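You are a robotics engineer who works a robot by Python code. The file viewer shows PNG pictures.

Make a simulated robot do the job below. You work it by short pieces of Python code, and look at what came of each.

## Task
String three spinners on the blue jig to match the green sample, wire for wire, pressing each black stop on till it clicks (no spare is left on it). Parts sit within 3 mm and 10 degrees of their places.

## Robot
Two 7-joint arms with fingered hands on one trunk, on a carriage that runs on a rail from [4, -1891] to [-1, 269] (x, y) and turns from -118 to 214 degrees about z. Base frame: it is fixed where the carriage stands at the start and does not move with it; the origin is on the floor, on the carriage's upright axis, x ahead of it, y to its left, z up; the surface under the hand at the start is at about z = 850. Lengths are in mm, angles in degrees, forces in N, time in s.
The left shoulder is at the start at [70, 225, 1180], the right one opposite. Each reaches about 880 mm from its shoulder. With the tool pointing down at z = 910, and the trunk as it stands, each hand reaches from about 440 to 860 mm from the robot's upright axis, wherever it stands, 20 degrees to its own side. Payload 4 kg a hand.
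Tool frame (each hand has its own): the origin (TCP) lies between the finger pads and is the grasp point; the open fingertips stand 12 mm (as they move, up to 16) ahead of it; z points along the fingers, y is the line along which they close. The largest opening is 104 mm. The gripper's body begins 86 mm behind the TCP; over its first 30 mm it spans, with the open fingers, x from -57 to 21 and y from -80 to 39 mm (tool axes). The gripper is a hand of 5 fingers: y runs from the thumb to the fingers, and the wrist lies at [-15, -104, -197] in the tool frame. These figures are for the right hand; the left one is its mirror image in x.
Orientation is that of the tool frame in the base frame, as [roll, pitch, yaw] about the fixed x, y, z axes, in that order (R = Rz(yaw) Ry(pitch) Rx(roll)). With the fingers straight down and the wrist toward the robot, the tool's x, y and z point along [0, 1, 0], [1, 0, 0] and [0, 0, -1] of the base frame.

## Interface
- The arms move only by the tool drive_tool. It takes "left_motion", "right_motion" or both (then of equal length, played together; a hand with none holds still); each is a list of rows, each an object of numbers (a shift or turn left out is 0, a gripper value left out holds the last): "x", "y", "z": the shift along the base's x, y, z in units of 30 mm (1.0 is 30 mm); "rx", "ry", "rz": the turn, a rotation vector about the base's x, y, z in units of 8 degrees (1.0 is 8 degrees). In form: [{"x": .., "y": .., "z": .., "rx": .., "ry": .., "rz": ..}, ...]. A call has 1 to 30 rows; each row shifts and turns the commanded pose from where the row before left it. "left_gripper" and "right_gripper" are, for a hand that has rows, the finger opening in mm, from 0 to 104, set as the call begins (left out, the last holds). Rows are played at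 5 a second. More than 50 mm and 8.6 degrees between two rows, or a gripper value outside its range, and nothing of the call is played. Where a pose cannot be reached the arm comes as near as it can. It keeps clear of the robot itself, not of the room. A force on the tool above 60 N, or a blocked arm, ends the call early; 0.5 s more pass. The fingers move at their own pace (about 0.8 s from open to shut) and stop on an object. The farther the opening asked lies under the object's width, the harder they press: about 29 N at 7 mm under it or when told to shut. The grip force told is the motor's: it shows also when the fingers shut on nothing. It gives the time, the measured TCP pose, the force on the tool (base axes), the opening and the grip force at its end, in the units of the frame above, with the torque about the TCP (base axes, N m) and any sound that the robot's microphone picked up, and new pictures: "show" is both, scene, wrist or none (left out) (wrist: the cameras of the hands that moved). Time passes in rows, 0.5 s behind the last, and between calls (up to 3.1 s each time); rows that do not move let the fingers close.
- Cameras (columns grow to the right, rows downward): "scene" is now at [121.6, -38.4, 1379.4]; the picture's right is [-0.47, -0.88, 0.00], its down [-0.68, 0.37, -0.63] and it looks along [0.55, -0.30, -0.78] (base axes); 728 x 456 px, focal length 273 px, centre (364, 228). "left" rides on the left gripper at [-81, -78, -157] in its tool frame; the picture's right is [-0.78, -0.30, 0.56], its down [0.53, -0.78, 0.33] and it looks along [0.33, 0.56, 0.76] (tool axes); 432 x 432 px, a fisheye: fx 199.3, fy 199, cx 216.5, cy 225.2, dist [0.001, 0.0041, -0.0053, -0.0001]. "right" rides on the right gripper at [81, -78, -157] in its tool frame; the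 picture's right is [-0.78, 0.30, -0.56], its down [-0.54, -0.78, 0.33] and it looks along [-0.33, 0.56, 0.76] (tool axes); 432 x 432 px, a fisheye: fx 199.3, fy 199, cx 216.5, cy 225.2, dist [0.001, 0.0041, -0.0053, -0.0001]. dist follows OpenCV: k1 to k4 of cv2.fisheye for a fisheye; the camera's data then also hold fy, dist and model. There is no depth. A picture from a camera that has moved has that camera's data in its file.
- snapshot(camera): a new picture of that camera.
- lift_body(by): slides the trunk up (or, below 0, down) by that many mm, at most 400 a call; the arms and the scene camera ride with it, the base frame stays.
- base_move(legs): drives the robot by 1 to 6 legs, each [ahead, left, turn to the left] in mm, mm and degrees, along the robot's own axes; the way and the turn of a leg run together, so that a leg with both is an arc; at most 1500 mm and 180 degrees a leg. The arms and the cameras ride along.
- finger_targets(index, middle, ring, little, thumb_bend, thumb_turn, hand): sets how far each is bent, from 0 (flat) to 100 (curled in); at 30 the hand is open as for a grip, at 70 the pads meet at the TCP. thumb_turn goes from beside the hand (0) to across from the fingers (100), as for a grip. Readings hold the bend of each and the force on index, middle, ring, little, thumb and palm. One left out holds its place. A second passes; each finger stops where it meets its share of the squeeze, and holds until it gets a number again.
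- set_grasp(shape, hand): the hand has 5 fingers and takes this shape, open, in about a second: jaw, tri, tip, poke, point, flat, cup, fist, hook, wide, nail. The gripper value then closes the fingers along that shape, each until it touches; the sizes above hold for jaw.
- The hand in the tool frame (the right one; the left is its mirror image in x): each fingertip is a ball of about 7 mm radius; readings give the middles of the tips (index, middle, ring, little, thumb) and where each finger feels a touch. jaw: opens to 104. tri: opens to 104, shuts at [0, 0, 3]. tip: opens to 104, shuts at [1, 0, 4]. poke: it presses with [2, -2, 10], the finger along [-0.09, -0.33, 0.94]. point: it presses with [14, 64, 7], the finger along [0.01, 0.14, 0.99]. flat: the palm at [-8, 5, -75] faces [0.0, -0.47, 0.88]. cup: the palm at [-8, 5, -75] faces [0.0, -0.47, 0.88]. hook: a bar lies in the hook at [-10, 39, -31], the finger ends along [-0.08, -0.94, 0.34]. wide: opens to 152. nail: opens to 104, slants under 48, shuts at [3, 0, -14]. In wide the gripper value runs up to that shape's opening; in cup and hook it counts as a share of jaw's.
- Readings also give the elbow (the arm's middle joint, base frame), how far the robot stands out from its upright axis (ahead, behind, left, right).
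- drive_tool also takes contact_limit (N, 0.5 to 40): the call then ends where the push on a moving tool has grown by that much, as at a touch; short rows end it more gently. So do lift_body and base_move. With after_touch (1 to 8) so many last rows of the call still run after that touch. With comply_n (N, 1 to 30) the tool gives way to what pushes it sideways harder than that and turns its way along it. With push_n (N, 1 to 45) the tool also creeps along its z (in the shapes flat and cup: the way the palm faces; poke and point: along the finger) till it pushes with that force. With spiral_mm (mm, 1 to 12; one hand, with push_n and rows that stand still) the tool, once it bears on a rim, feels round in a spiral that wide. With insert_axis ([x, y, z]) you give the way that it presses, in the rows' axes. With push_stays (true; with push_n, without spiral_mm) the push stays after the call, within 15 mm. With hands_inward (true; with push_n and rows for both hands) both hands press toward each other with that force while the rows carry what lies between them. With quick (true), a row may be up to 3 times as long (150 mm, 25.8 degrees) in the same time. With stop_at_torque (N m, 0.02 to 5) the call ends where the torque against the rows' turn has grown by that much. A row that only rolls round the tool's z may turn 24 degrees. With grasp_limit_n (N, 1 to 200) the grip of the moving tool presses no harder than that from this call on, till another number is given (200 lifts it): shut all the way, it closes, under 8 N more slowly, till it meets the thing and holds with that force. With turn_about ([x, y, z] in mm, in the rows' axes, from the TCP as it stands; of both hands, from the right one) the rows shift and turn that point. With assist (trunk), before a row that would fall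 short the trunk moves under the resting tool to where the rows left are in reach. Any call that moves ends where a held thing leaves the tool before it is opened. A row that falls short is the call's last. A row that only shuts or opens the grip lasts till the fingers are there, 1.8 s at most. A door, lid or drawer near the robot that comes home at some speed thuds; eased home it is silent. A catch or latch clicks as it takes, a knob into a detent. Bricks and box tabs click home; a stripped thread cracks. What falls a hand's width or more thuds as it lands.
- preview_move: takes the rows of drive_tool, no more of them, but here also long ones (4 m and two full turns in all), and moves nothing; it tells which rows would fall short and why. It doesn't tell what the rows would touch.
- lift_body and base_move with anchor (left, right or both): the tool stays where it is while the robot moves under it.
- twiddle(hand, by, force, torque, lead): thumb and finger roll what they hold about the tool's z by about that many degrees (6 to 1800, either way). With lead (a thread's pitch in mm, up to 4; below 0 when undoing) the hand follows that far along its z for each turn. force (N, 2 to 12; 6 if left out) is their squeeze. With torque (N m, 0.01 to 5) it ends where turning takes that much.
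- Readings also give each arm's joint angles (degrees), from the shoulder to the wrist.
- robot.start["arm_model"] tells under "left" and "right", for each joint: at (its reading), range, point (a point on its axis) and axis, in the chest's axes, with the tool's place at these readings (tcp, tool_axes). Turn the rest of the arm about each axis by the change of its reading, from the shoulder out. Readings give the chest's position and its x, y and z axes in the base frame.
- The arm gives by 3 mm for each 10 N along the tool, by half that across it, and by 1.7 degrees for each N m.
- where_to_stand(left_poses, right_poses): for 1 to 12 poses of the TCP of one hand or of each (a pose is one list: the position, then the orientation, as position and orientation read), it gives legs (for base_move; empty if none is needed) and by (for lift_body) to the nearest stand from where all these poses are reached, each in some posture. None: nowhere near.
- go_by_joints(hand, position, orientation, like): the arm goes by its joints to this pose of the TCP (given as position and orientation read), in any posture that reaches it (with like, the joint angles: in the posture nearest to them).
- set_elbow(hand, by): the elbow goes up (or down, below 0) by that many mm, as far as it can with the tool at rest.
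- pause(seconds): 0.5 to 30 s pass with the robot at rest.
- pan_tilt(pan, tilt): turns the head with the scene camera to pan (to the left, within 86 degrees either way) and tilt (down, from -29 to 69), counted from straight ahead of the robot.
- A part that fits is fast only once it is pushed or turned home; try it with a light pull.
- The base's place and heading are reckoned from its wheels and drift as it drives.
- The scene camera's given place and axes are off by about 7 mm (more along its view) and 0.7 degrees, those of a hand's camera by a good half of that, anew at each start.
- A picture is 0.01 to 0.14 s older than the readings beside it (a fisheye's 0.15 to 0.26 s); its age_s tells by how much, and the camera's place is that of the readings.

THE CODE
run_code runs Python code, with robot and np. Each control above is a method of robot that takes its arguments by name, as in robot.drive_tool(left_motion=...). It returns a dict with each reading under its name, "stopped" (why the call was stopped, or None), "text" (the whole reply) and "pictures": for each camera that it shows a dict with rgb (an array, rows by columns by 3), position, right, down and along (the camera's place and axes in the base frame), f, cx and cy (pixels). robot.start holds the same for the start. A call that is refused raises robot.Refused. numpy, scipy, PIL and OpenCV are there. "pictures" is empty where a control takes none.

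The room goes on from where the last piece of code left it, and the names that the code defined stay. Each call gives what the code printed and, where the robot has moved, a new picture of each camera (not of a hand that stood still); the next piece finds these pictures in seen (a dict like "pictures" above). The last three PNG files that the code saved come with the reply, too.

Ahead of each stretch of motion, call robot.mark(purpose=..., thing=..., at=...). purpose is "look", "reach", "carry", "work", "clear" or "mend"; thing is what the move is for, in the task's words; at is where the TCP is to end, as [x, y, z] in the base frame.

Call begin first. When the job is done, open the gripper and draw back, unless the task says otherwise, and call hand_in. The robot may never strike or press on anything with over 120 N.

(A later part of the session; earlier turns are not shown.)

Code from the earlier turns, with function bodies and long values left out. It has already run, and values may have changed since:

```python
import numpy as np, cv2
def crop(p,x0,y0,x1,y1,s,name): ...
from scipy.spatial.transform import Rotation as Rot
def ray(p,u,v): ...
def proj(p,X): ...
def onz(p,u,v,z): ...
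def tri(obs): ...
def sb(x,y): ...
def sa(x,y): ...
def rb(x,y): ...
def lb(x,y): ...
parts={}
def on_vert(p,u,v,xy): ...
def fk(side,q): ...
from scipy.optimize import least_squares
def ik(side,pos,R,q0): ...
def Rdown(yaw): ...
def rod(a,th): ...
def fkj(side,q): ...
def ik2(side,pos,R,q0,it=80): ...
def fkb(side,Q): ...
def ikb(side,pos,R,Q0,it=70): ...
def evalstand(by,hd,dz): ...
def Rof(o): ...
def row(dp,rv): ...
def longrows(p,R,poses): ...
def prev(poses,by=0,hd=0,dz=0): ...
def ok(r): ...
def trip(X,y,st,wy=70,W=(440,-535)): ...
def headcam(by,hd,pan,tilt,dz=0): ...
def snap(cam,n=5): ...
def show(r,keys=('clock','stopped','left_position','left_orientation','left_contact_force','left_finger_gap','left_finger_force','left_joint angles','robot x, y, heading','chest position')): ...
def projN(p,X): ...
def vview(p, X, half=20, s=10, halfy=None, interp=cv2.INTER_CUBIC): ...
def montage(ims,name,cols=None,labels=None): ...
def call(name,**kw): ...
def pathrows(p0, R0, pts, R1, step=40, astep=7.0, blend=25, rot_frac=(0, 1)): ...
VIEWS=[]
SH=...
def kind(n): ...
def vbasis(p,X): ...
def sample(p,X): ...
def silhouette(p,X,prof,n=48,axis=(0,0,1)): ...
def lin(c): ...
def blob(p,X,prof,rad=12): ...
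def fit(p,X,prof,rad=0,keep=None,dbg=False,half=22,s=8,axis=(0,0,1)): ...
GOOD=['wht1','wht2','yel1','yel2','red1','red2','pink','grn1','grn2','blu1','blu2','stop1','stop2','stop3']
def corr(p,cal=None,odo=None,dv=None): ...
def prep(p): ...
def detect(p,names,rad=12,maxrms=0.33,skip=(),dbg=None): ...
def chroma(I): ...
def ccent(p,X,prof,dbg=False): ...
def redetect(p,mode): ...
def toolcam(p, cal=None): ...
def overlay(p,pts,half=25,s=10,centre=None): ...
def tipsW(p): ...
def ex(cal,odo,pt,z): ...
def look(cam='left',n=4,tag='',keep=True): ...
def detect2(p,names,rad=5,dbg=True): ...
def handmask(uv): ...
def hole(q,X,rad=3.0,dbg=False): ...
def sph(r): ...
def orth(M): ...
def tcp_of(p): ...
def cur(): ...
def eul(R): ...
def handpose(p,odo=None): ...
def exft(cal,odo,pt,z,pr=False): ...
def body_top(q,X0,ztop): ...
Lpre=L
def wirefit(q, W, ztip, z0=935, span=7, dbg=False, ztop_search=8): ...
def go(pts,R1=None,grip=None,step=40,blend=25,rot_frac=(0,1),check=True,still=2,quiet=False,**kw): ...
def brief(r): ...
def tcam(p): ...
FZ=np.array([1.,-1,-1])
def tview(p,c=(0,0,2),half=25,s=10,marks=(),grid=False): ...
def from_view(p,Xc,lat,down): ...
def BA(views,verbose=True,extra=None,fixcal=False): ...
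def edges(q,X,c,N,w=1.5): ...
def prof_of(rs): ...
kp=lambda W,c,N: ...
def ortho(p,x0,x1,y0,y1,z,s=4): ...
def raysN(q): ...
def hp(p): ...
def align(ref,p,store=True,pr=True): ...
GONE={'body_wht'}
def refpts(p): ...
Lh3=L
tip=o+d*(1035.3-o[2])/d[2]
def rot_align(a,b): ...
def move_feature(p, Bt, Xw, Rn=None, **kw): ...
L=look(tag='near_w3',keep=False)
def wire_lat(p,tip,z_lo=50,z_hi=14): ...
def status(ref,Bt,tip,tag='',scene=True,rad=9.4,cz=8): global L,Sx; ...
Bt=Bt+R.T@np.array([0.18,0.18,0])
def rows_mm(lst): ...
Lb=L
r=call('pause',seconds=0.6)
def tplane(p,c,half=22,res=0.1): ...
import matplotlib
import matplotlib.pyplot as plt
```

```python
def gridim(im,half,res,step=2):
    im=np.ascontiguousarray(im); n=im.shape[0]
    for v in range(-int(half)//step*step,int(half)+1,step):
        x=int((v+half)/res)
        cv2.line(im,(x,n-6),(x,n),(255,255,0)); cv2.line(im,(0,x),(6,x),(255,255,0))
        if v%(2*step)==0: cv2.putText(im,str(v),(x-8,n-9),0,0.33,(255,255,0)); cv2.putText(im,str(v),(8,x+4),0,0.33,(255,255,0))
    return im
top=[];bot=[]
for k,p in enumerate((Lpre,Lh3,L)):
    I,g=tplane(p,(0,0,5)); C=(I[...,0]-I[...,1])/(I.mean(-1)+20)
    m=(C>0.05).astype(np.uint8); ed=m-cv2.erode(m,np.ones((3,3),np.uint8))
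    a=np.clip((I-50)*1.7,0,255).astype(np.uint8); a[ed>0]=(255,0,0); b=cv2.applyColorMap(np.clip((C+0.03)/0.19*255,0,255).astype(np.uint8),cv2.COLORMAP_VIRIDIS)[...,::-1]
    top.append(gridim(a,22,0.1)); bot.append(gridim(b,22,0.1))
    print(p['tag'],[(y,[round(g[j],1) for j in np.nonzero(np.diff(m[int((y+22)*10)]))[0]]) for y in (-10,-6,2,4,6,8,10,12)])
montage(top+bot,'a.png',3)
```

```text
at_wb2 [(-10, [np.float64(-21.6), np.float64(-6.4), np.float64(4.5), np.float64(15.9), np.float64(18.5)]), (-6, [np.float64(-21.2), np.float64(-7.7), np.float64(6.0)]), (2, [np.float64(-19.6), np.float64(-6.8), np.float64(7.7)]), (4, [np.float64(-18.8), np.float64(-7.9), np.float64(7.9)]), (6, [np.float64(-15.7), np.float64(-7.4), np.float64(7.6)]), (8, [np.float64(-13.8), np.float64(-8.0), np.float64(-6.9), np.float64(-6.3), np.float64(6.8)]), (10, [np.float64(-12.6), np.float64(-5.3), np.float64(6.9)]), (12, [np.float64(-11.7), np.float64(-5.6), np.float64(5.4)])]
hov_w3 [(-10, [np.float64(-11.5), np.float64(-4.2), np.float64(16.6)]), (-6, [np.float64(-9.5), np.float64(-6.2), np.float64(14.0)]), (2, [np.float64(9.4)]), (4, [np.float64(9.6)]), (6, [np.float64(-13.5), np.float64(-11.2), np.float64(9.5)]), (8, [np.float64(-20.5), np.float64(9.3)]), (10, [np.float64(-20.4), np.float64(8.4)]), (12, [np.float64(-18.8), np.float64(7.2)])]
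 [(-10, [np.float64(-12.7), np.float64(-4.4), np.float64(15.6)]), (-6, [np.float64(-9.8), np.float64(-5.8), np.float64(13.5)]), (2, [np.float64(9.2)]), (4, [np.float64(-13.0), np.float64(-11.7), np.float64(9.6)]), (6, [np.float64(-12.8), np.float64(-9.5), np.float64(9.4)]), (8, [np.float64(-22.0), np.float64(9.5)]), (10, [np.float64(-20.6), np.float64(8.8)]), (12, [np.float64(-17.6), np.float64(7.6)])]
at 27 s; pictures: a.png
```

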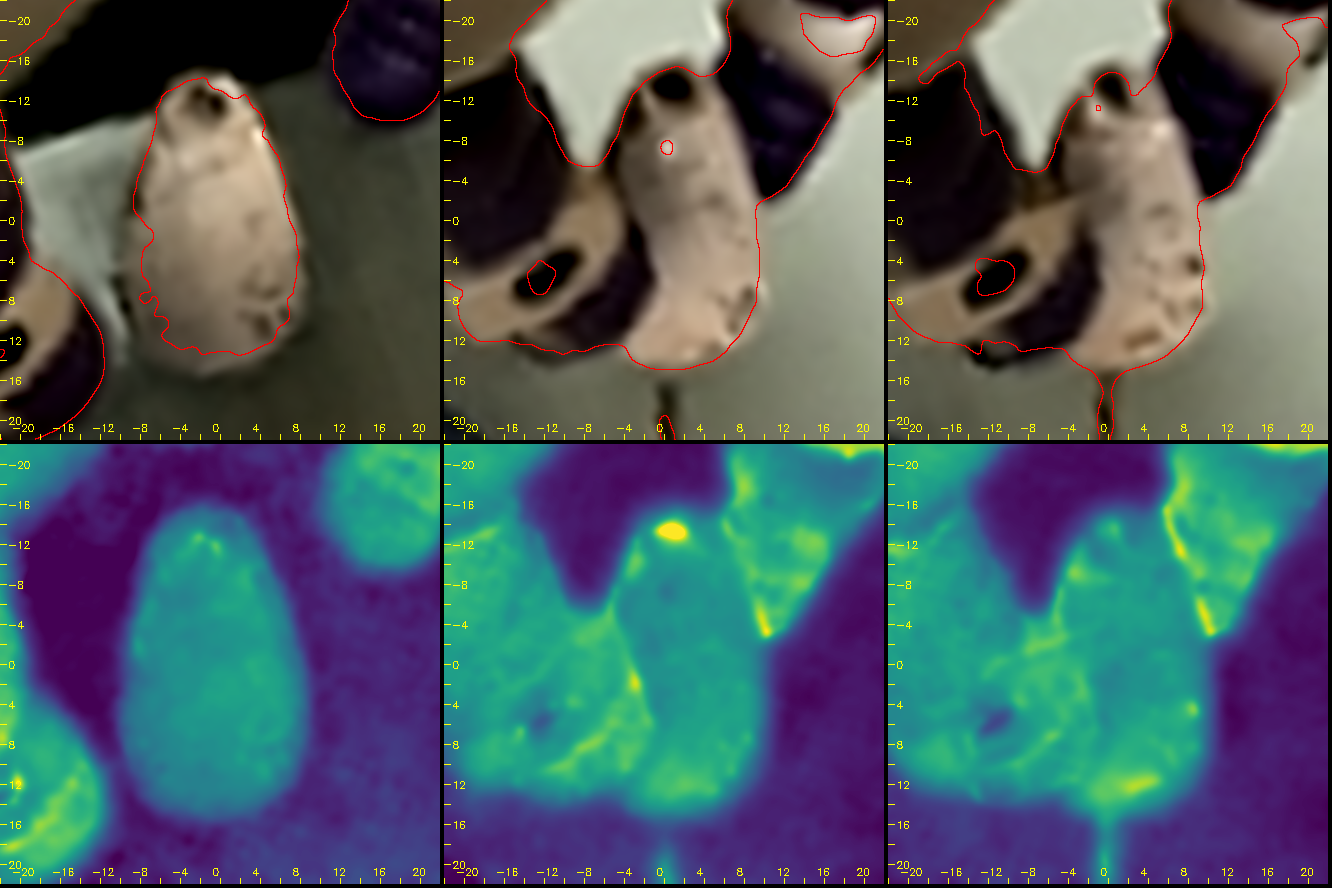

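```python
T,R=handpose(L); Bt=R.T@(tip+np.array([0.5,-0.8,0.8])-T); print(Bt)
r=call('drive_tool',left_motion=rows_mm([(-0.5,0.8,0.3),(0,0,0),(0,0,0)])); brief(r)
e=status(Lh3,Bt,tip)
I,g=tplane(L,(0,0,5)); C=(I[...,0]-I[...,1])/(I.mean(-1)+20)
b=cv2.applyColorMap(np.clip((C+0.03)/0.19*255,0,255).astype(np.uint8),cv2.COLORMAP_VIRIDIS)[...,::-1]
montage([gridim(b,22,0.1)],'a.png')
```

```text
[-1.6 -0.3 19. ]
t 27.2 stop None pos [441.6, -587.6, 1054.8] [177.2, -1.2, 87.9] F [-0.6, 0.1, -0.8] [0.02, 0.4, -0.32] gap 9.5 6.3 touch [[-1.1, 7.4, 4.8], None, None, None, [-1.1, -7.7, 5.3]] q [ 104.    0.  -89.  109. -116.   95.  -81.]
align 18068 cc 0.93 [ 2.15 -1.51  1.07 -0.1  -0.07  0.12] sd [0.04 0.05 0.04 0.01 0.01 0.01]
hole-tip (world) [-0.27, -0.36, 0.61] eul [177.1  -1.2  88. ]
at 27 s; pictures: scene, b.png, a.png
```

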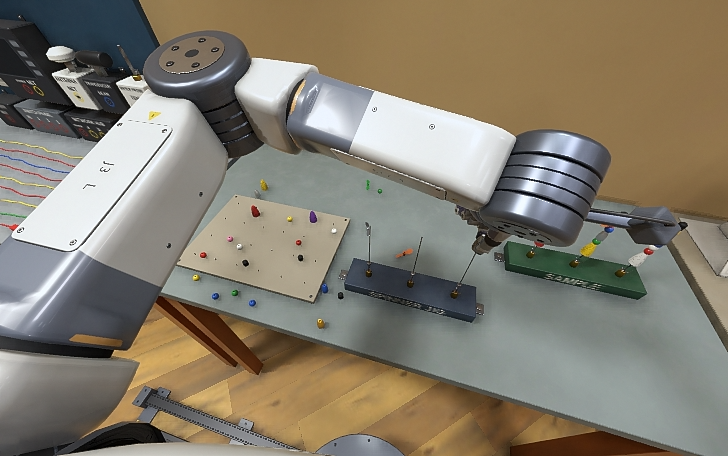

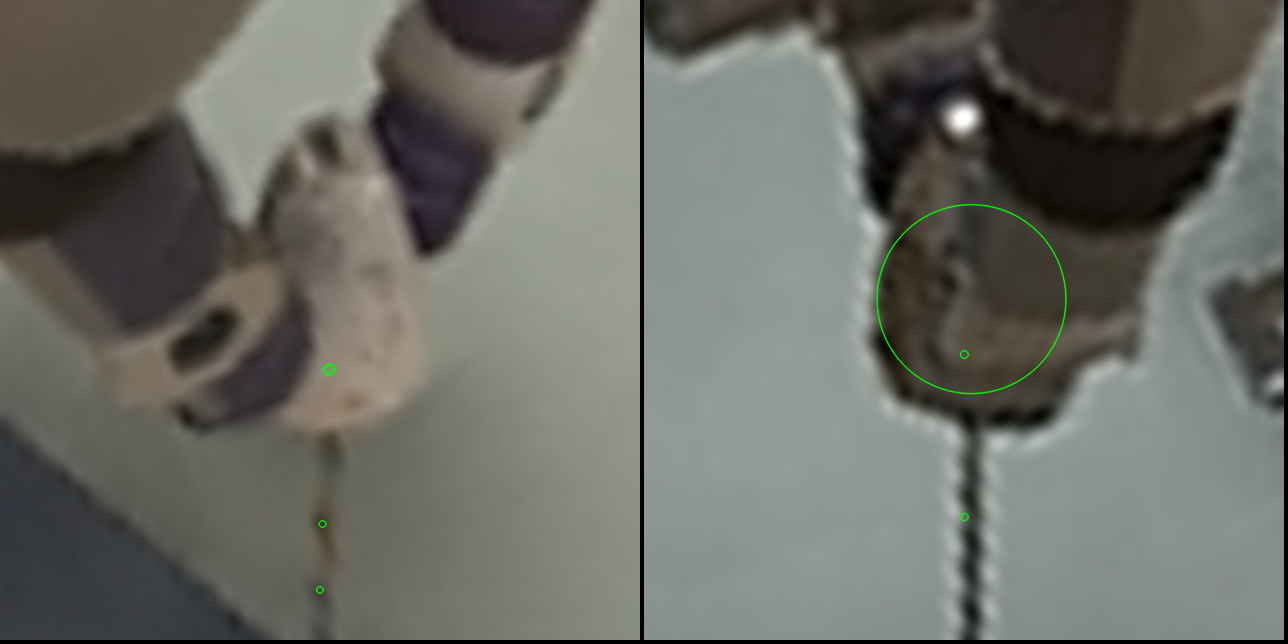

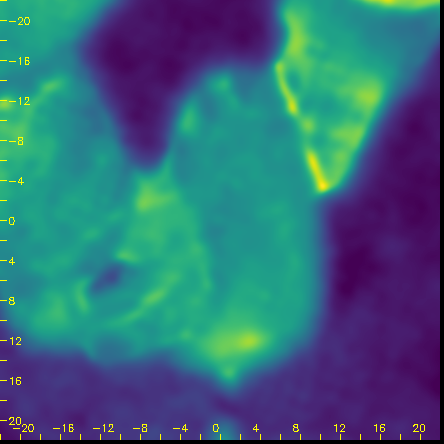

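```python
r=call('drive_tool',left_motion=rows_mm([(0,0,-0.7)]*3+[(0,0,-1)]*5+[(0,0,0)]*2),contact_limit=3); brief(r)
e=status(Lh3,Bt,tip)
```

```text
t 29.4 stop None pos [442.3, -588.4, 1047.0] [177.2, -1.2, 87.9] F [-0.2, -0.2, 0.0] [-0.06, -0.2, 0.07] gap 10.0 6.4 touch [[-1.0, 6.9, 5.0], None, None, None, [-0.5, -8.5, 4.3]] q [ 103.    0.  -90.  109. -117.   94.  -81.]
align 17839 cc 0.92 [ 1.63  0.59  0.58 -0.19  0.01  0.13] sd [0.04 0.05 0.04 0.01 0.01 0.01]
hole-tip (world) [-0.1, -0.43, -6.64] eul [177.2  -1.2  88. ]
at 29 s; pictures: scene, left, b.png
```

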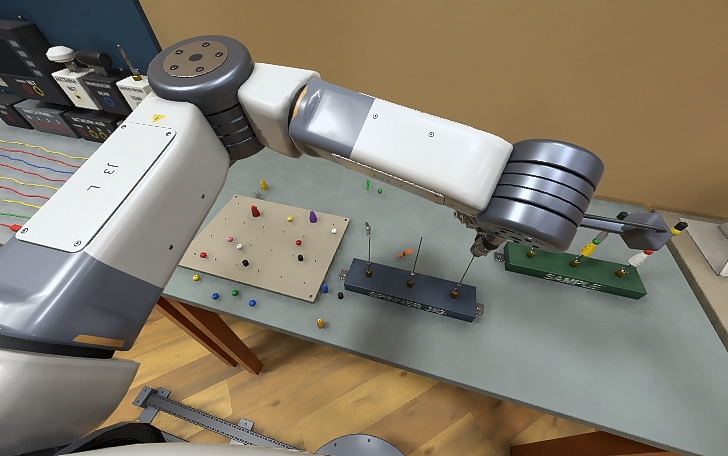

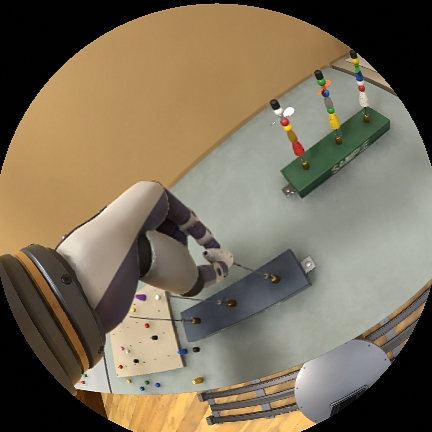

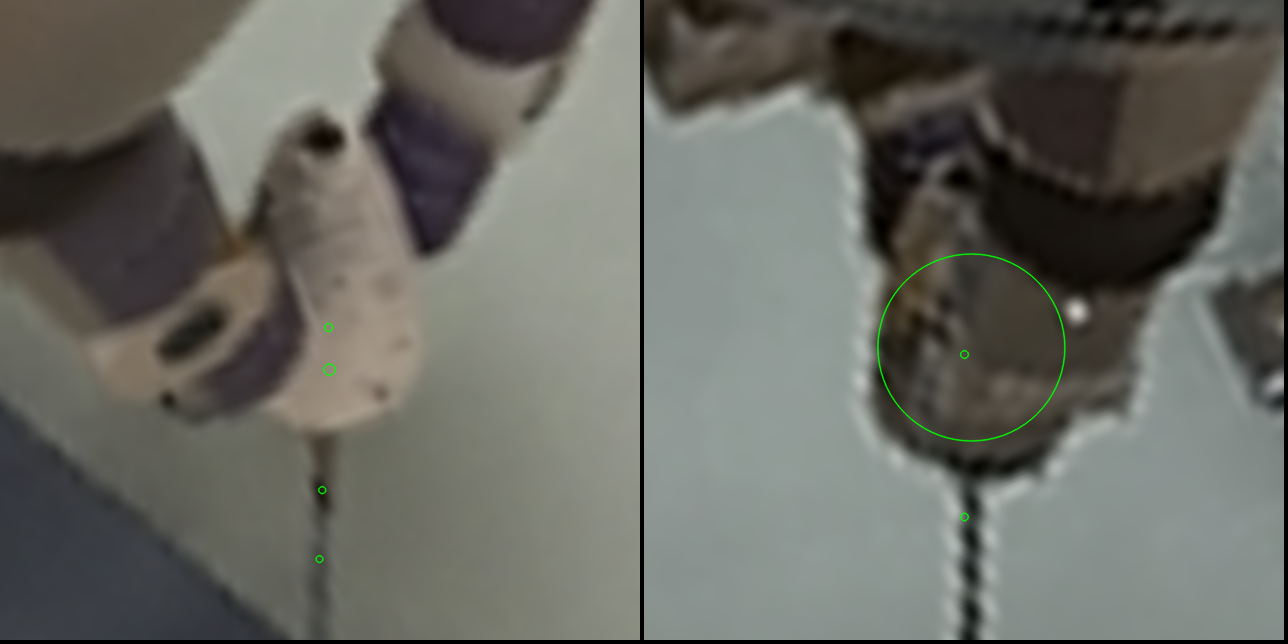

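```python
Lin3=L
T,R=handpose(L); rv=Rot.from_matrix(Rdown(88)@R.T).as_rotvec(degrees=True)*0.5
Rn=Rot.from_rotvec(rv,degrees=True).as_matrix()@R; c=np.array([-1.2,-0.3,5]); d=(R@c-Rn@c)
rows=[row(np.array([d[0]/9,d[1]/9,-dz]),rv/9) for dz in (2,3,4,5,5,5,5,5,4)]
r=call('drive_tool',left_motion=rows+[dict(x=0)],contact_limit=4); brief(r)
e=status(Lh3,Bt,tip)
```

```text
t 31.8 stop None pos [442.5, -588.4, 1010.0] [178.7, -0.8, 87.9] F [-0.8, -0.1, 0.0] None gap 9.4 6.3 touch [[-1.2, 6.3, 5.2], None, None, None, [-0.6, -8.6, 3.7]] q [ 100.    0.  -93.  110. -120.   92.  -79.]
align 16672 cc 0.77 [ 1.25 -0.79  0.76 -0.16 -0.05  0.1 ] sd [0.06 0.07 0.06 0.01 0.01 0.01]
hole-tip (world) [0.19, -0.78, -44.89] eul [178.7  -0.8  88. ]
at 32 s; pictures: scene, left, b.png
```

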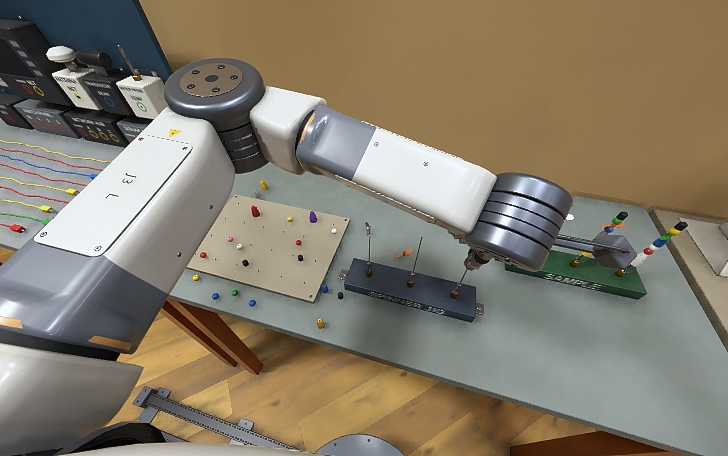

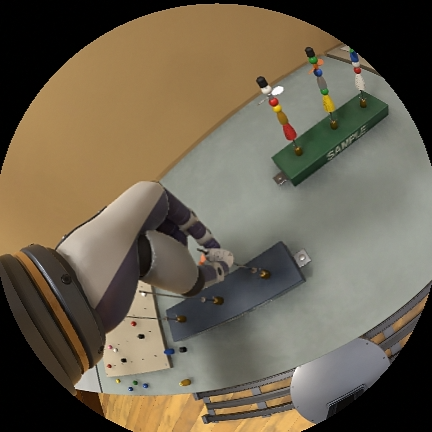

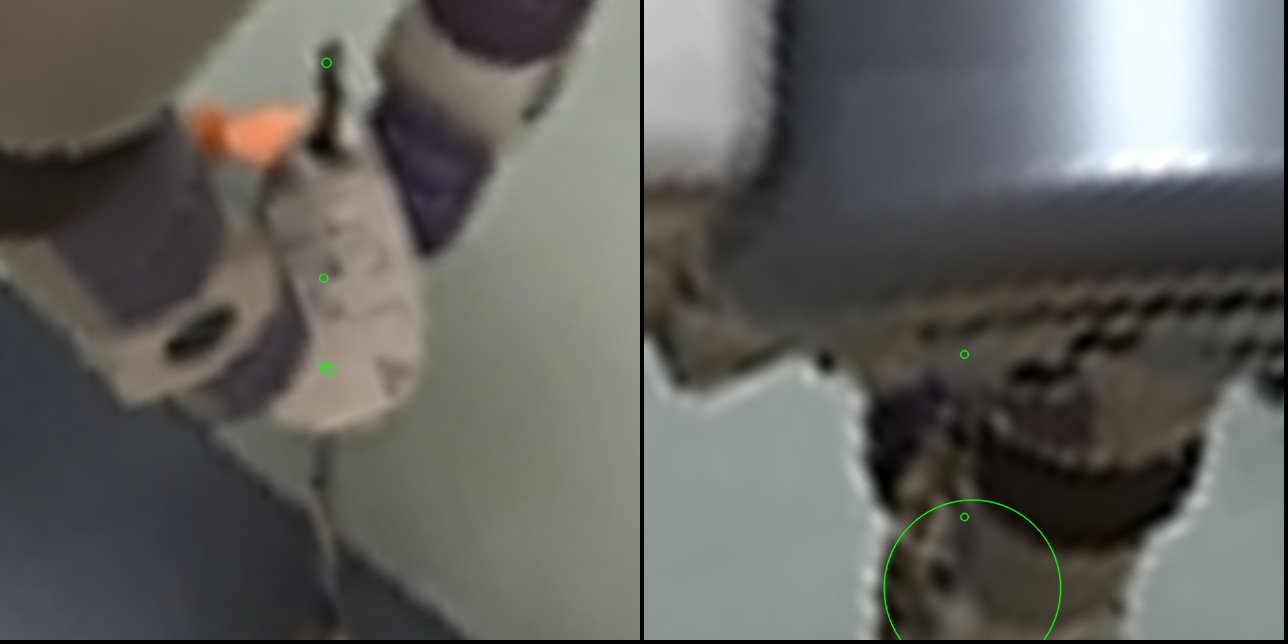

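```python
Ldeep3=L
robot.mark(purpose='clear',thing='white body',at=[443,-588,1085])
r=call('drive_tool',left_motion=rows_mm([(0,0,0),(0,0,0),(0,0,8),(0,0,20),(0,0,25),(0,0,17),(0,0,6),(0,0,0),(0,0,0)]),left_gripper=28); brief(r)
L=look(tag='after_wb',keep=False); Sx=look('scene',6,keep=False)
montage([vview(corr(Sx),(443,-589,975),35,6,75),tview(L,c=(0,0,70),half=75,s=6)],'b.png')
montage([ortho(VIEWS[k],340,620,-330,50,862.2,s=2) for k in (6,3,8,0)],'a.png',2)
```

```text
t 34.4 stop None pos [440.8, -588.3, 1085.4] [178.6, -0.8, 87.9] F [-0.4, 0.5, -0.9] [0.11, 0.1, -0.13] gap 29.8 0.0 touch None q [ 106.    1.  -86.  107. -111.   95.  -84.]
at 34 s; pictures: scene, left, b.png, a.png
```

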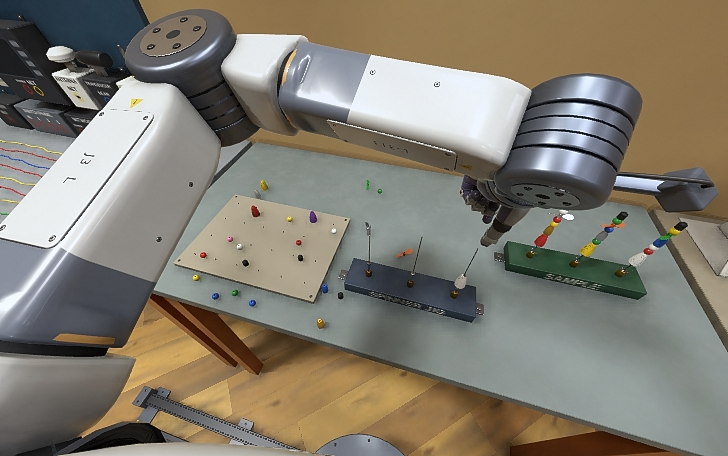

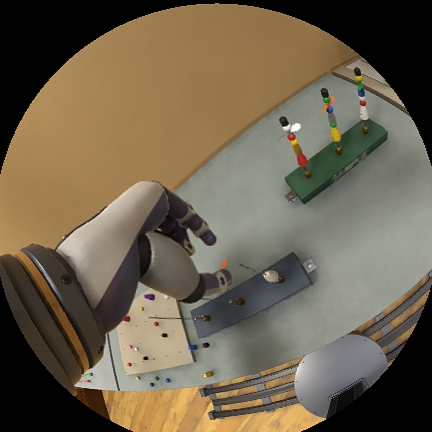

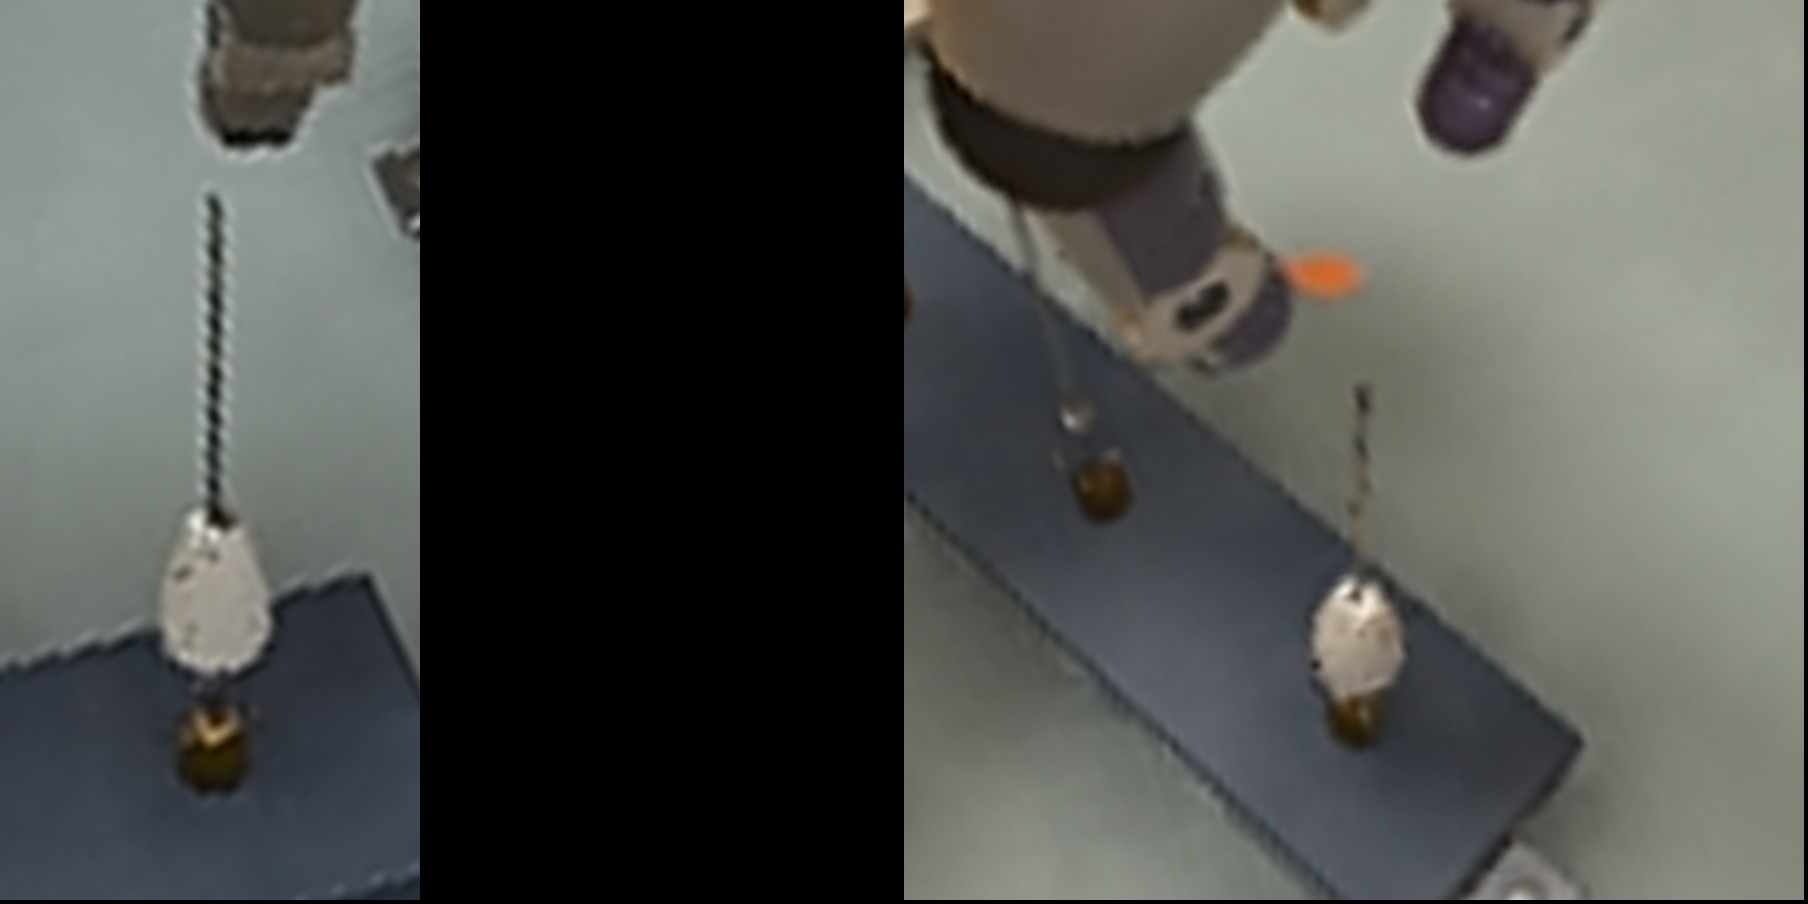

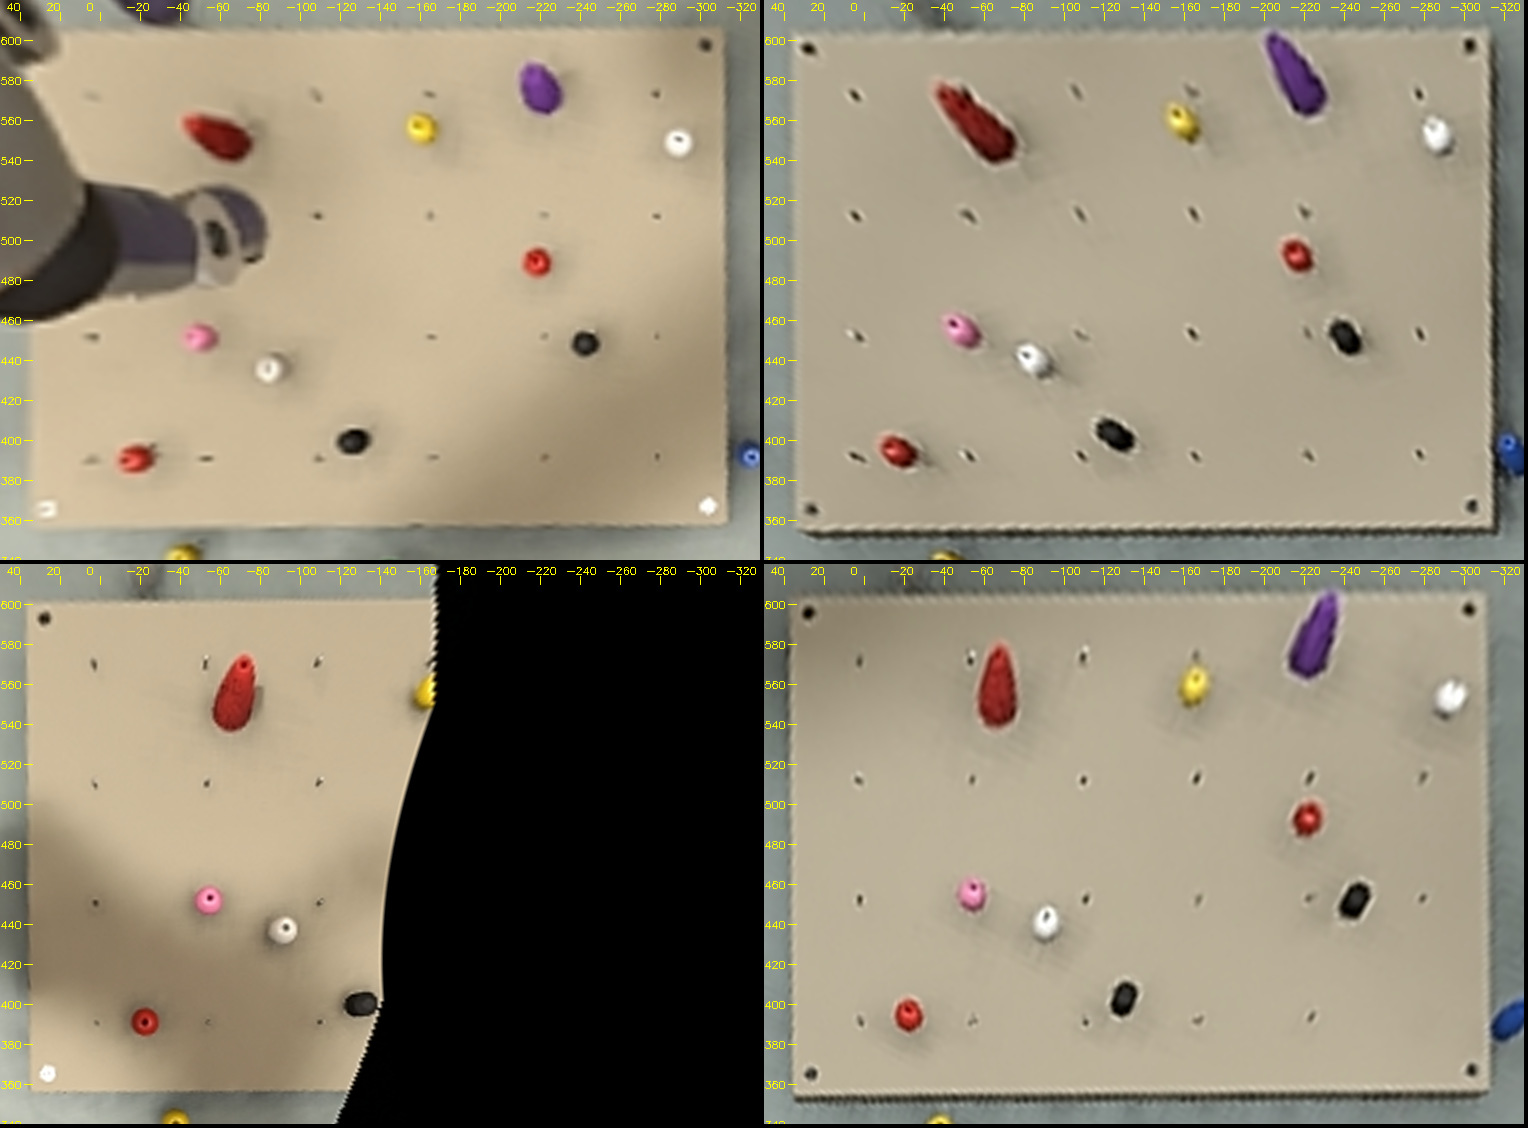

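```python
align(Lh3,L); q=corr(L); f=wirefit(q,tip[:2],1036,z0=985,span=3); print(f['tip'],f['lat'],f['slope'])
TIP={3:np.array([443.1,-589.1,1037.0])}
REF={3:Lh3}
def pnp(p,extra_names=(),skip=(),pr=True,own=None):
    # refine this picture's pose from beads and stops that still stand where they were
    names=[n for n in GOOD if n not in GONE and n not in skip]
    for rep in range(2):
        p['obs']={}; detect2(p,names,rad=3,dbg=False)
        ns=list(p['obs'])
        if len(ns)<1: print('pnp: no landmarks'); return
        pl={k:p[k] for k in('position','right','down','along','f','cx','cy','fy','dist','model','cam','stand','r')}
        X=np.array([parts[n] for n in ns]); uv=np.array([p['obs'][n] for n in ns])
        d0=np.r_[(np.array(p['r']['left_position'])-tcp_of(p)[0])/2,0,0,0]
        def f(dv):
            e=(projN(corr(pl,dv=dv),X)-uv)/0.2; m=np.linalg.norm(e,axis=1)[:,None]
            return np.r_[(e/np.sqrt(np.sqrt(1+(m/2)**2))).ravel(),(dv-d0)/np.array([.8,.8,.7,.08,.08,.08])]
        s=least_squares(f,p['dv']); p['dv']=s.x
    e=projN(corr(pl,dv=s.x),X)-uv
    if pr:
        with np.printoptions(precision=2): print('pnp',{n:float(np.linalg.norm(x).round(2)) for n,x in zip(ns,e)},'dv',s.x,'sd',np.sqrt(np.diag(np.linalg.inv(s.jac.T@s.jac)))[:3])
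PINCH=np.array([-0.7,-0.5,5.0])
def hover_for(X,yaw,h=25,pinch=PINCH): return np.array(X)-Rdown(yaw)@pinch+[0,0,h]
print(parts['red1'])
X=parts['red1']; H=hover_for(X,120)
robot.mark(purpose='reach',thing='red bead',at=list(H-[0,0,25]))
r=go([(470,-380,1085),H+[0,-15,75],H],120,grip=21,step=45,blend=60,rot_frac=(0,0.85))
L=look(tag='hov_red1'); pnp(L)
def locate(p,n,pr=True):
    q=corr(p); k=kind(n)
    if k=='bead' and n[:3]!='wht' or n in('oval_blu','oval_gld'): f=ccent(q,parts[n],SH[k])
    else: f=fit(q,parts[n],SH[k],rad=3)
    X=onz(q,*f['uv'],parts[n][2]); T,R=handpose(p)
    if pr: print(n,'at',X,'was',parts[n],'in tool',(R.T@(X-T)).round(2).tolist())
    return X
X=locate(L,'red1'); T,R=handpose(L)
montage([tview(L,c=R.T@(X-T),half=30,s=10,marks=[(R.T@(X-T),7)])],'a.png')
```

```text
align 19381 cc 0.94 [ 1.36 -0.06  0.66 -0.12  0.    0.06] sd [0.04 0.04 0.03 0.01 0.01 0.  ]
[ 443.9 -590.  1039.2] 1.0999999999999677 0.023000000000000048
[ 487.7 -219.9  868.6]
t 37.3 stop None pos [487.7, -217.2, 899.6] [179.9, 0.1, 119.9] F [0.3, -0.9, -0.8] [0.24, -0.05, -0.45] gap 21.1 0.0 touch None q [  85.   54. -100.  122. -138.   82.  -82.]
pnp {'yel2': 0.14, 'grn1': 0.08, 'grn2': 0.11, 'blu1': 0.04, 'blu2': 0.16, 'stop1': 0.04, 'stop2': 0.05} dv [ 1.18 -0.37 -0.32  0.01  0.01 -0.05] sd [0.16 0.19 0.21]
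red1 at [ 487.7 -219.9  868.6] was [ 487.7 -219.9  868.6] in tool [-0.98, -1.44, 29.05]
at 37 s; pictures: scene, left, a.png
```

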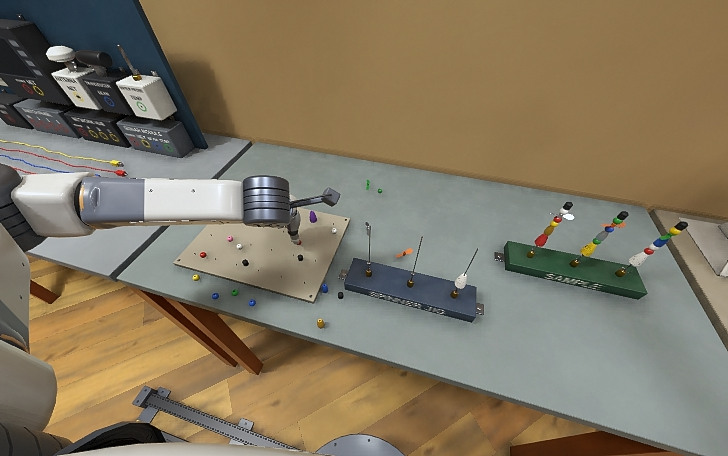

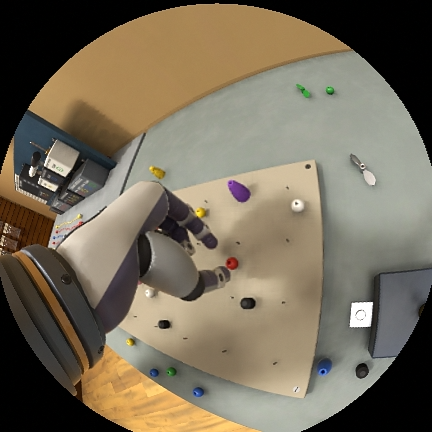

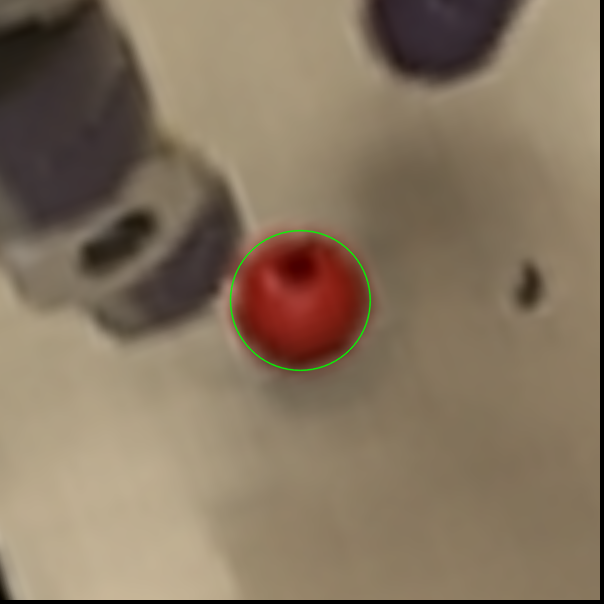

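```python
Lhov=L
r=move_feature(L,PINCH,X,Rdown(120),step=8,contact_limit=3)
L=look(tag='at_red1'); pnp(L); X=locate(L,'red1'); T,R=handpose(L)
montage([tview(L,c=(0,0,5),half=25,s=12,marks=[(R.T@(X-T),7)])],'a.png')
crop(Lhov,335,140,395,200,10,'b.png')
```

```text
shift [-0.66, -0.71, -24.05]
t 39.0 stop None pos [487.3, -219.2, 875.1] [179.9, 0.1, 119.9] F [0.0, -0.5, 0.2] [0.0, -0.02, 0.09] gap 21.1 0.0 touch None q [  83.   53. -103.  120. -140.   81.  -80.]
pnp {'yel2': 0.04, 'grn1': 0.08, 'grn2': 0.03, 'blu1': 0.03, 'blu2': 0.11, 'stop2': 0.24} dv [ 0.49  0.53 -0.9   0.01  0.01  0.01] sd [0.25 0.25 0.2 ]
red1 at [ 487.9 -219.9  868.6] was [ 487.7 -219.9  868.6] in tool [-0.17, -0.73, 5.61]
at 39 s; pictures: scene, left, a.png, b.png
```

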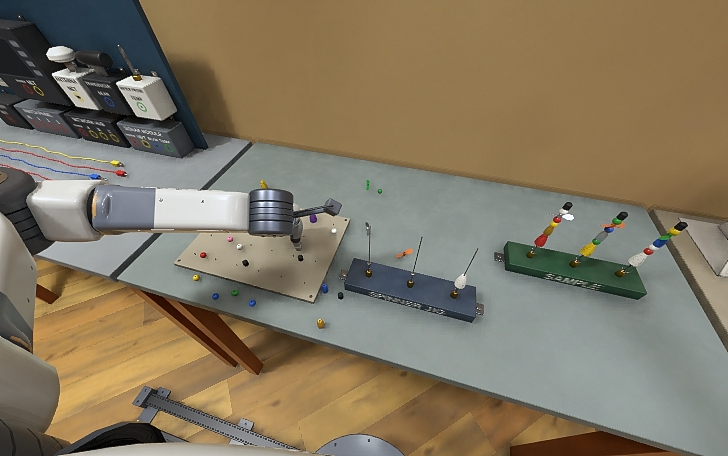

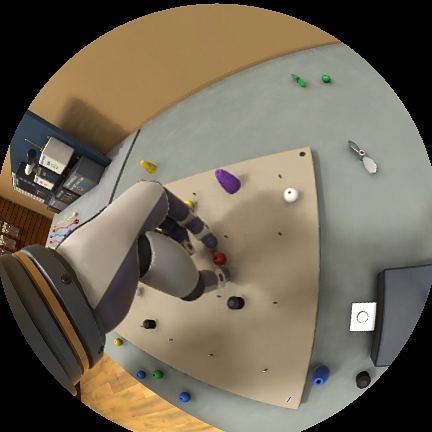

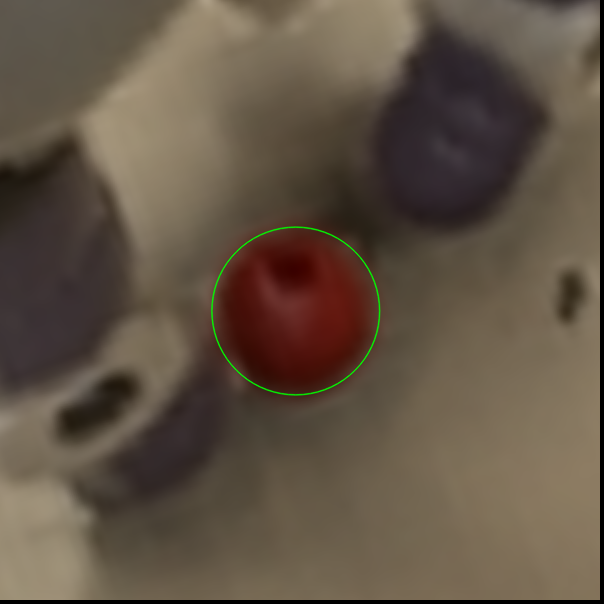

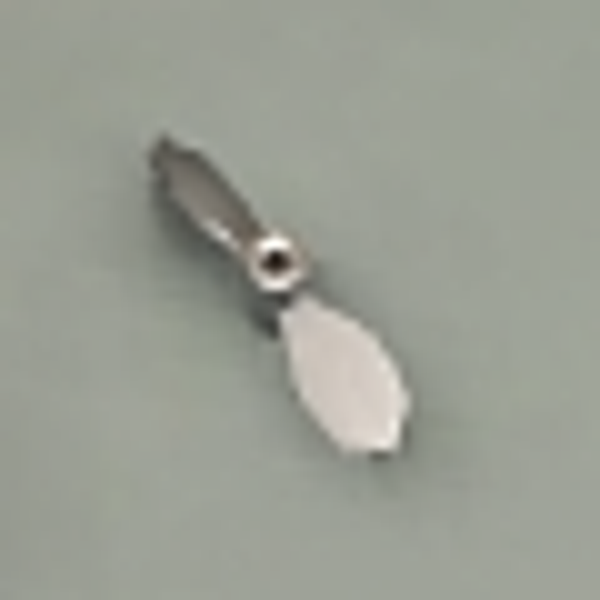

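```python
Lpre=L; Xpre=R.T@(X-T)
r=call('drive_tool',left_motion=rows_mm([(0,0,-0.9)]+[(0,0,0)]*5),left_gripper=0,grasp_limit_n=5); brief(r); print(r['left_fingertips'])
L=look(tag='grip_red1',keep=False); pnp(L,skip=('red1',)); T,R=handpose(L); print('old place in tool',R.T@(X-T))
montage([tview(p,c=(0,0,5),half=18,s=16,marks=[(m,7)]) for p,m in ((Lpre,Xpre),(L,R.T@(X-T)))],'a.png')
```

```text
t 41.0 stop None pos [487.3, -219.4, 874.7] [179.8, 0.1, 119.9] F [-0.5, 0.0, 2.9] [-0.08, -0.07, 2.07] gap 4.4 5.1 touch [[-1.8, 6.7, 6.1], None, None, None, [0.3, -6.2, 4.1]] q [  83.   53. -103.  120. -141.   80.  -80.]
[[-1.4, 10.6, 4.9], [8.8, -3.4, -55.9], [24.9, -6.3, -62.7], [36.3, -6.9, -68.9], [-0.2, -10.5, 3.0]]
pnp {'yel2': 0.1, 'grn1': 0.09, 'grn2': 0.03, 'blu1': 0.03, 'blu2': 0.05, 'stop2': 0.21} dv [ 0.46  0.62 -0.93  0.    0.01  0.01] sd [0.25 0.25 0.2 ]
old place in tool [-0.2 -0.6  5.2]
at 41 s; pictures: scene, left, a.png
```

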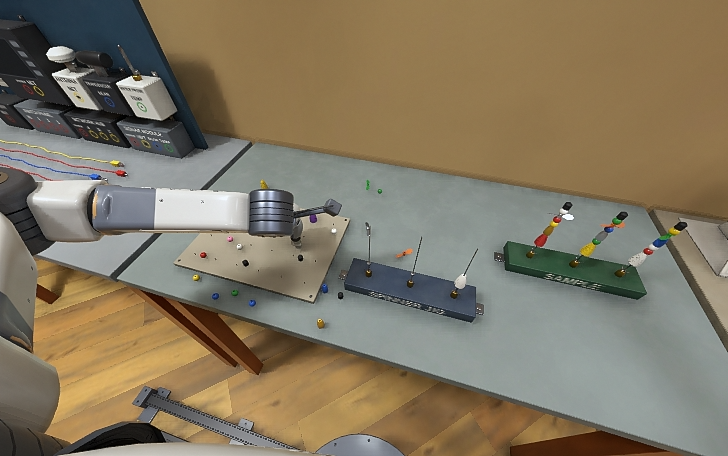

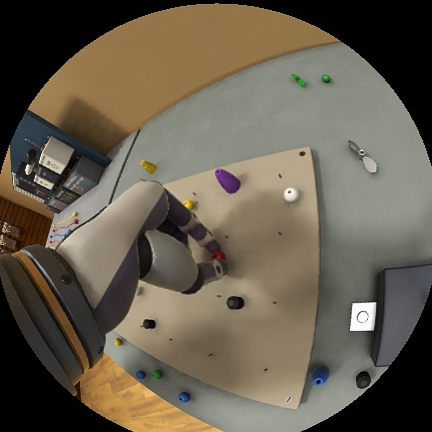

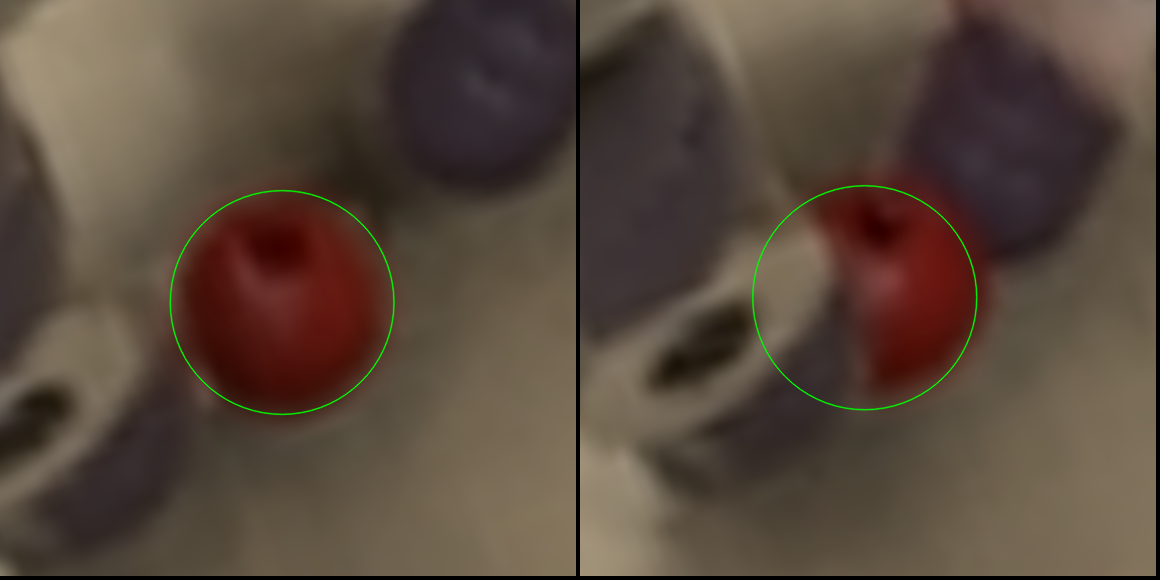

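```python
GONE.add('red1'); Lgrip=L
def carry(w,Bt,yaw=88,gap=7,via=None,Rn=None,lift=55,rot_frac=(0.15,0.9)):
    p0,R0=cur(); Rn=Rdown(yaw) if Rn is None else Rn; H=TIP[w]+[0,0,gap]-Rn@np.array(Bt)+OFF.get(w,0)
    pts=[p0+[0,0,lift]]+(via if via is not None else [(470,-345,1085)])+[H+[0,8,22],H]
    return go(pts,Rn,step=45,blend=45,rot_frac=rot_frac)
OFF={3:np.array([-1.0,0.3,-0.6])}
Bt=np.array([-0.75,0.25,11.8])
robot.mark(purpose='carry',thing='red bead',at=list(TIP[3]+[0,0,19]))
r=carry(3,Bt); print(r['left_fingertips'])
e=status(REF[3],Bt,TIP[3],rad=7,cz=6.7)
montage([tview(p,c=(0,0,5),half=18,s=16,marks=[((-0.75,0.25,5.1),7),((-0.75,0.25,-1.6),0.3)]) for p in (Lgrip,L)],'a.png')
```

```text
t 44.3 stop None pos [442.7, -587.0, 1056.3] [179.9, -0.1, 88.0] F [-0.4, 0.1, -0.8] [0.02, -0.23, -0.21] gap 4.3 4.4 touch [[-1.2, 5.4, 4.9], None, None, None, [-0.7, -4.9, 4.0]] q [ 103.    1.  -88.  108. -114.   93.  -83.]
[[-1.4, 10.6, 4.9], [9.1, -1.8, -57.5], [24.9, -6.3, -62.7], [36.3, -6.9, -68.9], [-0.2, -10.5, 3.0]]
align 18802 cc 0.79 [ 1.01 -0.75  1.26 -0.07  0.06  0.09] sd [0.05 0.06 0.04 0.01 0.01 0.01]
hole-tip (world) [0.94, 1.36, 7.0] eul [180.    0.1  88.1]
at 44 s; pictures: scene, left, b.png, a.png
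```

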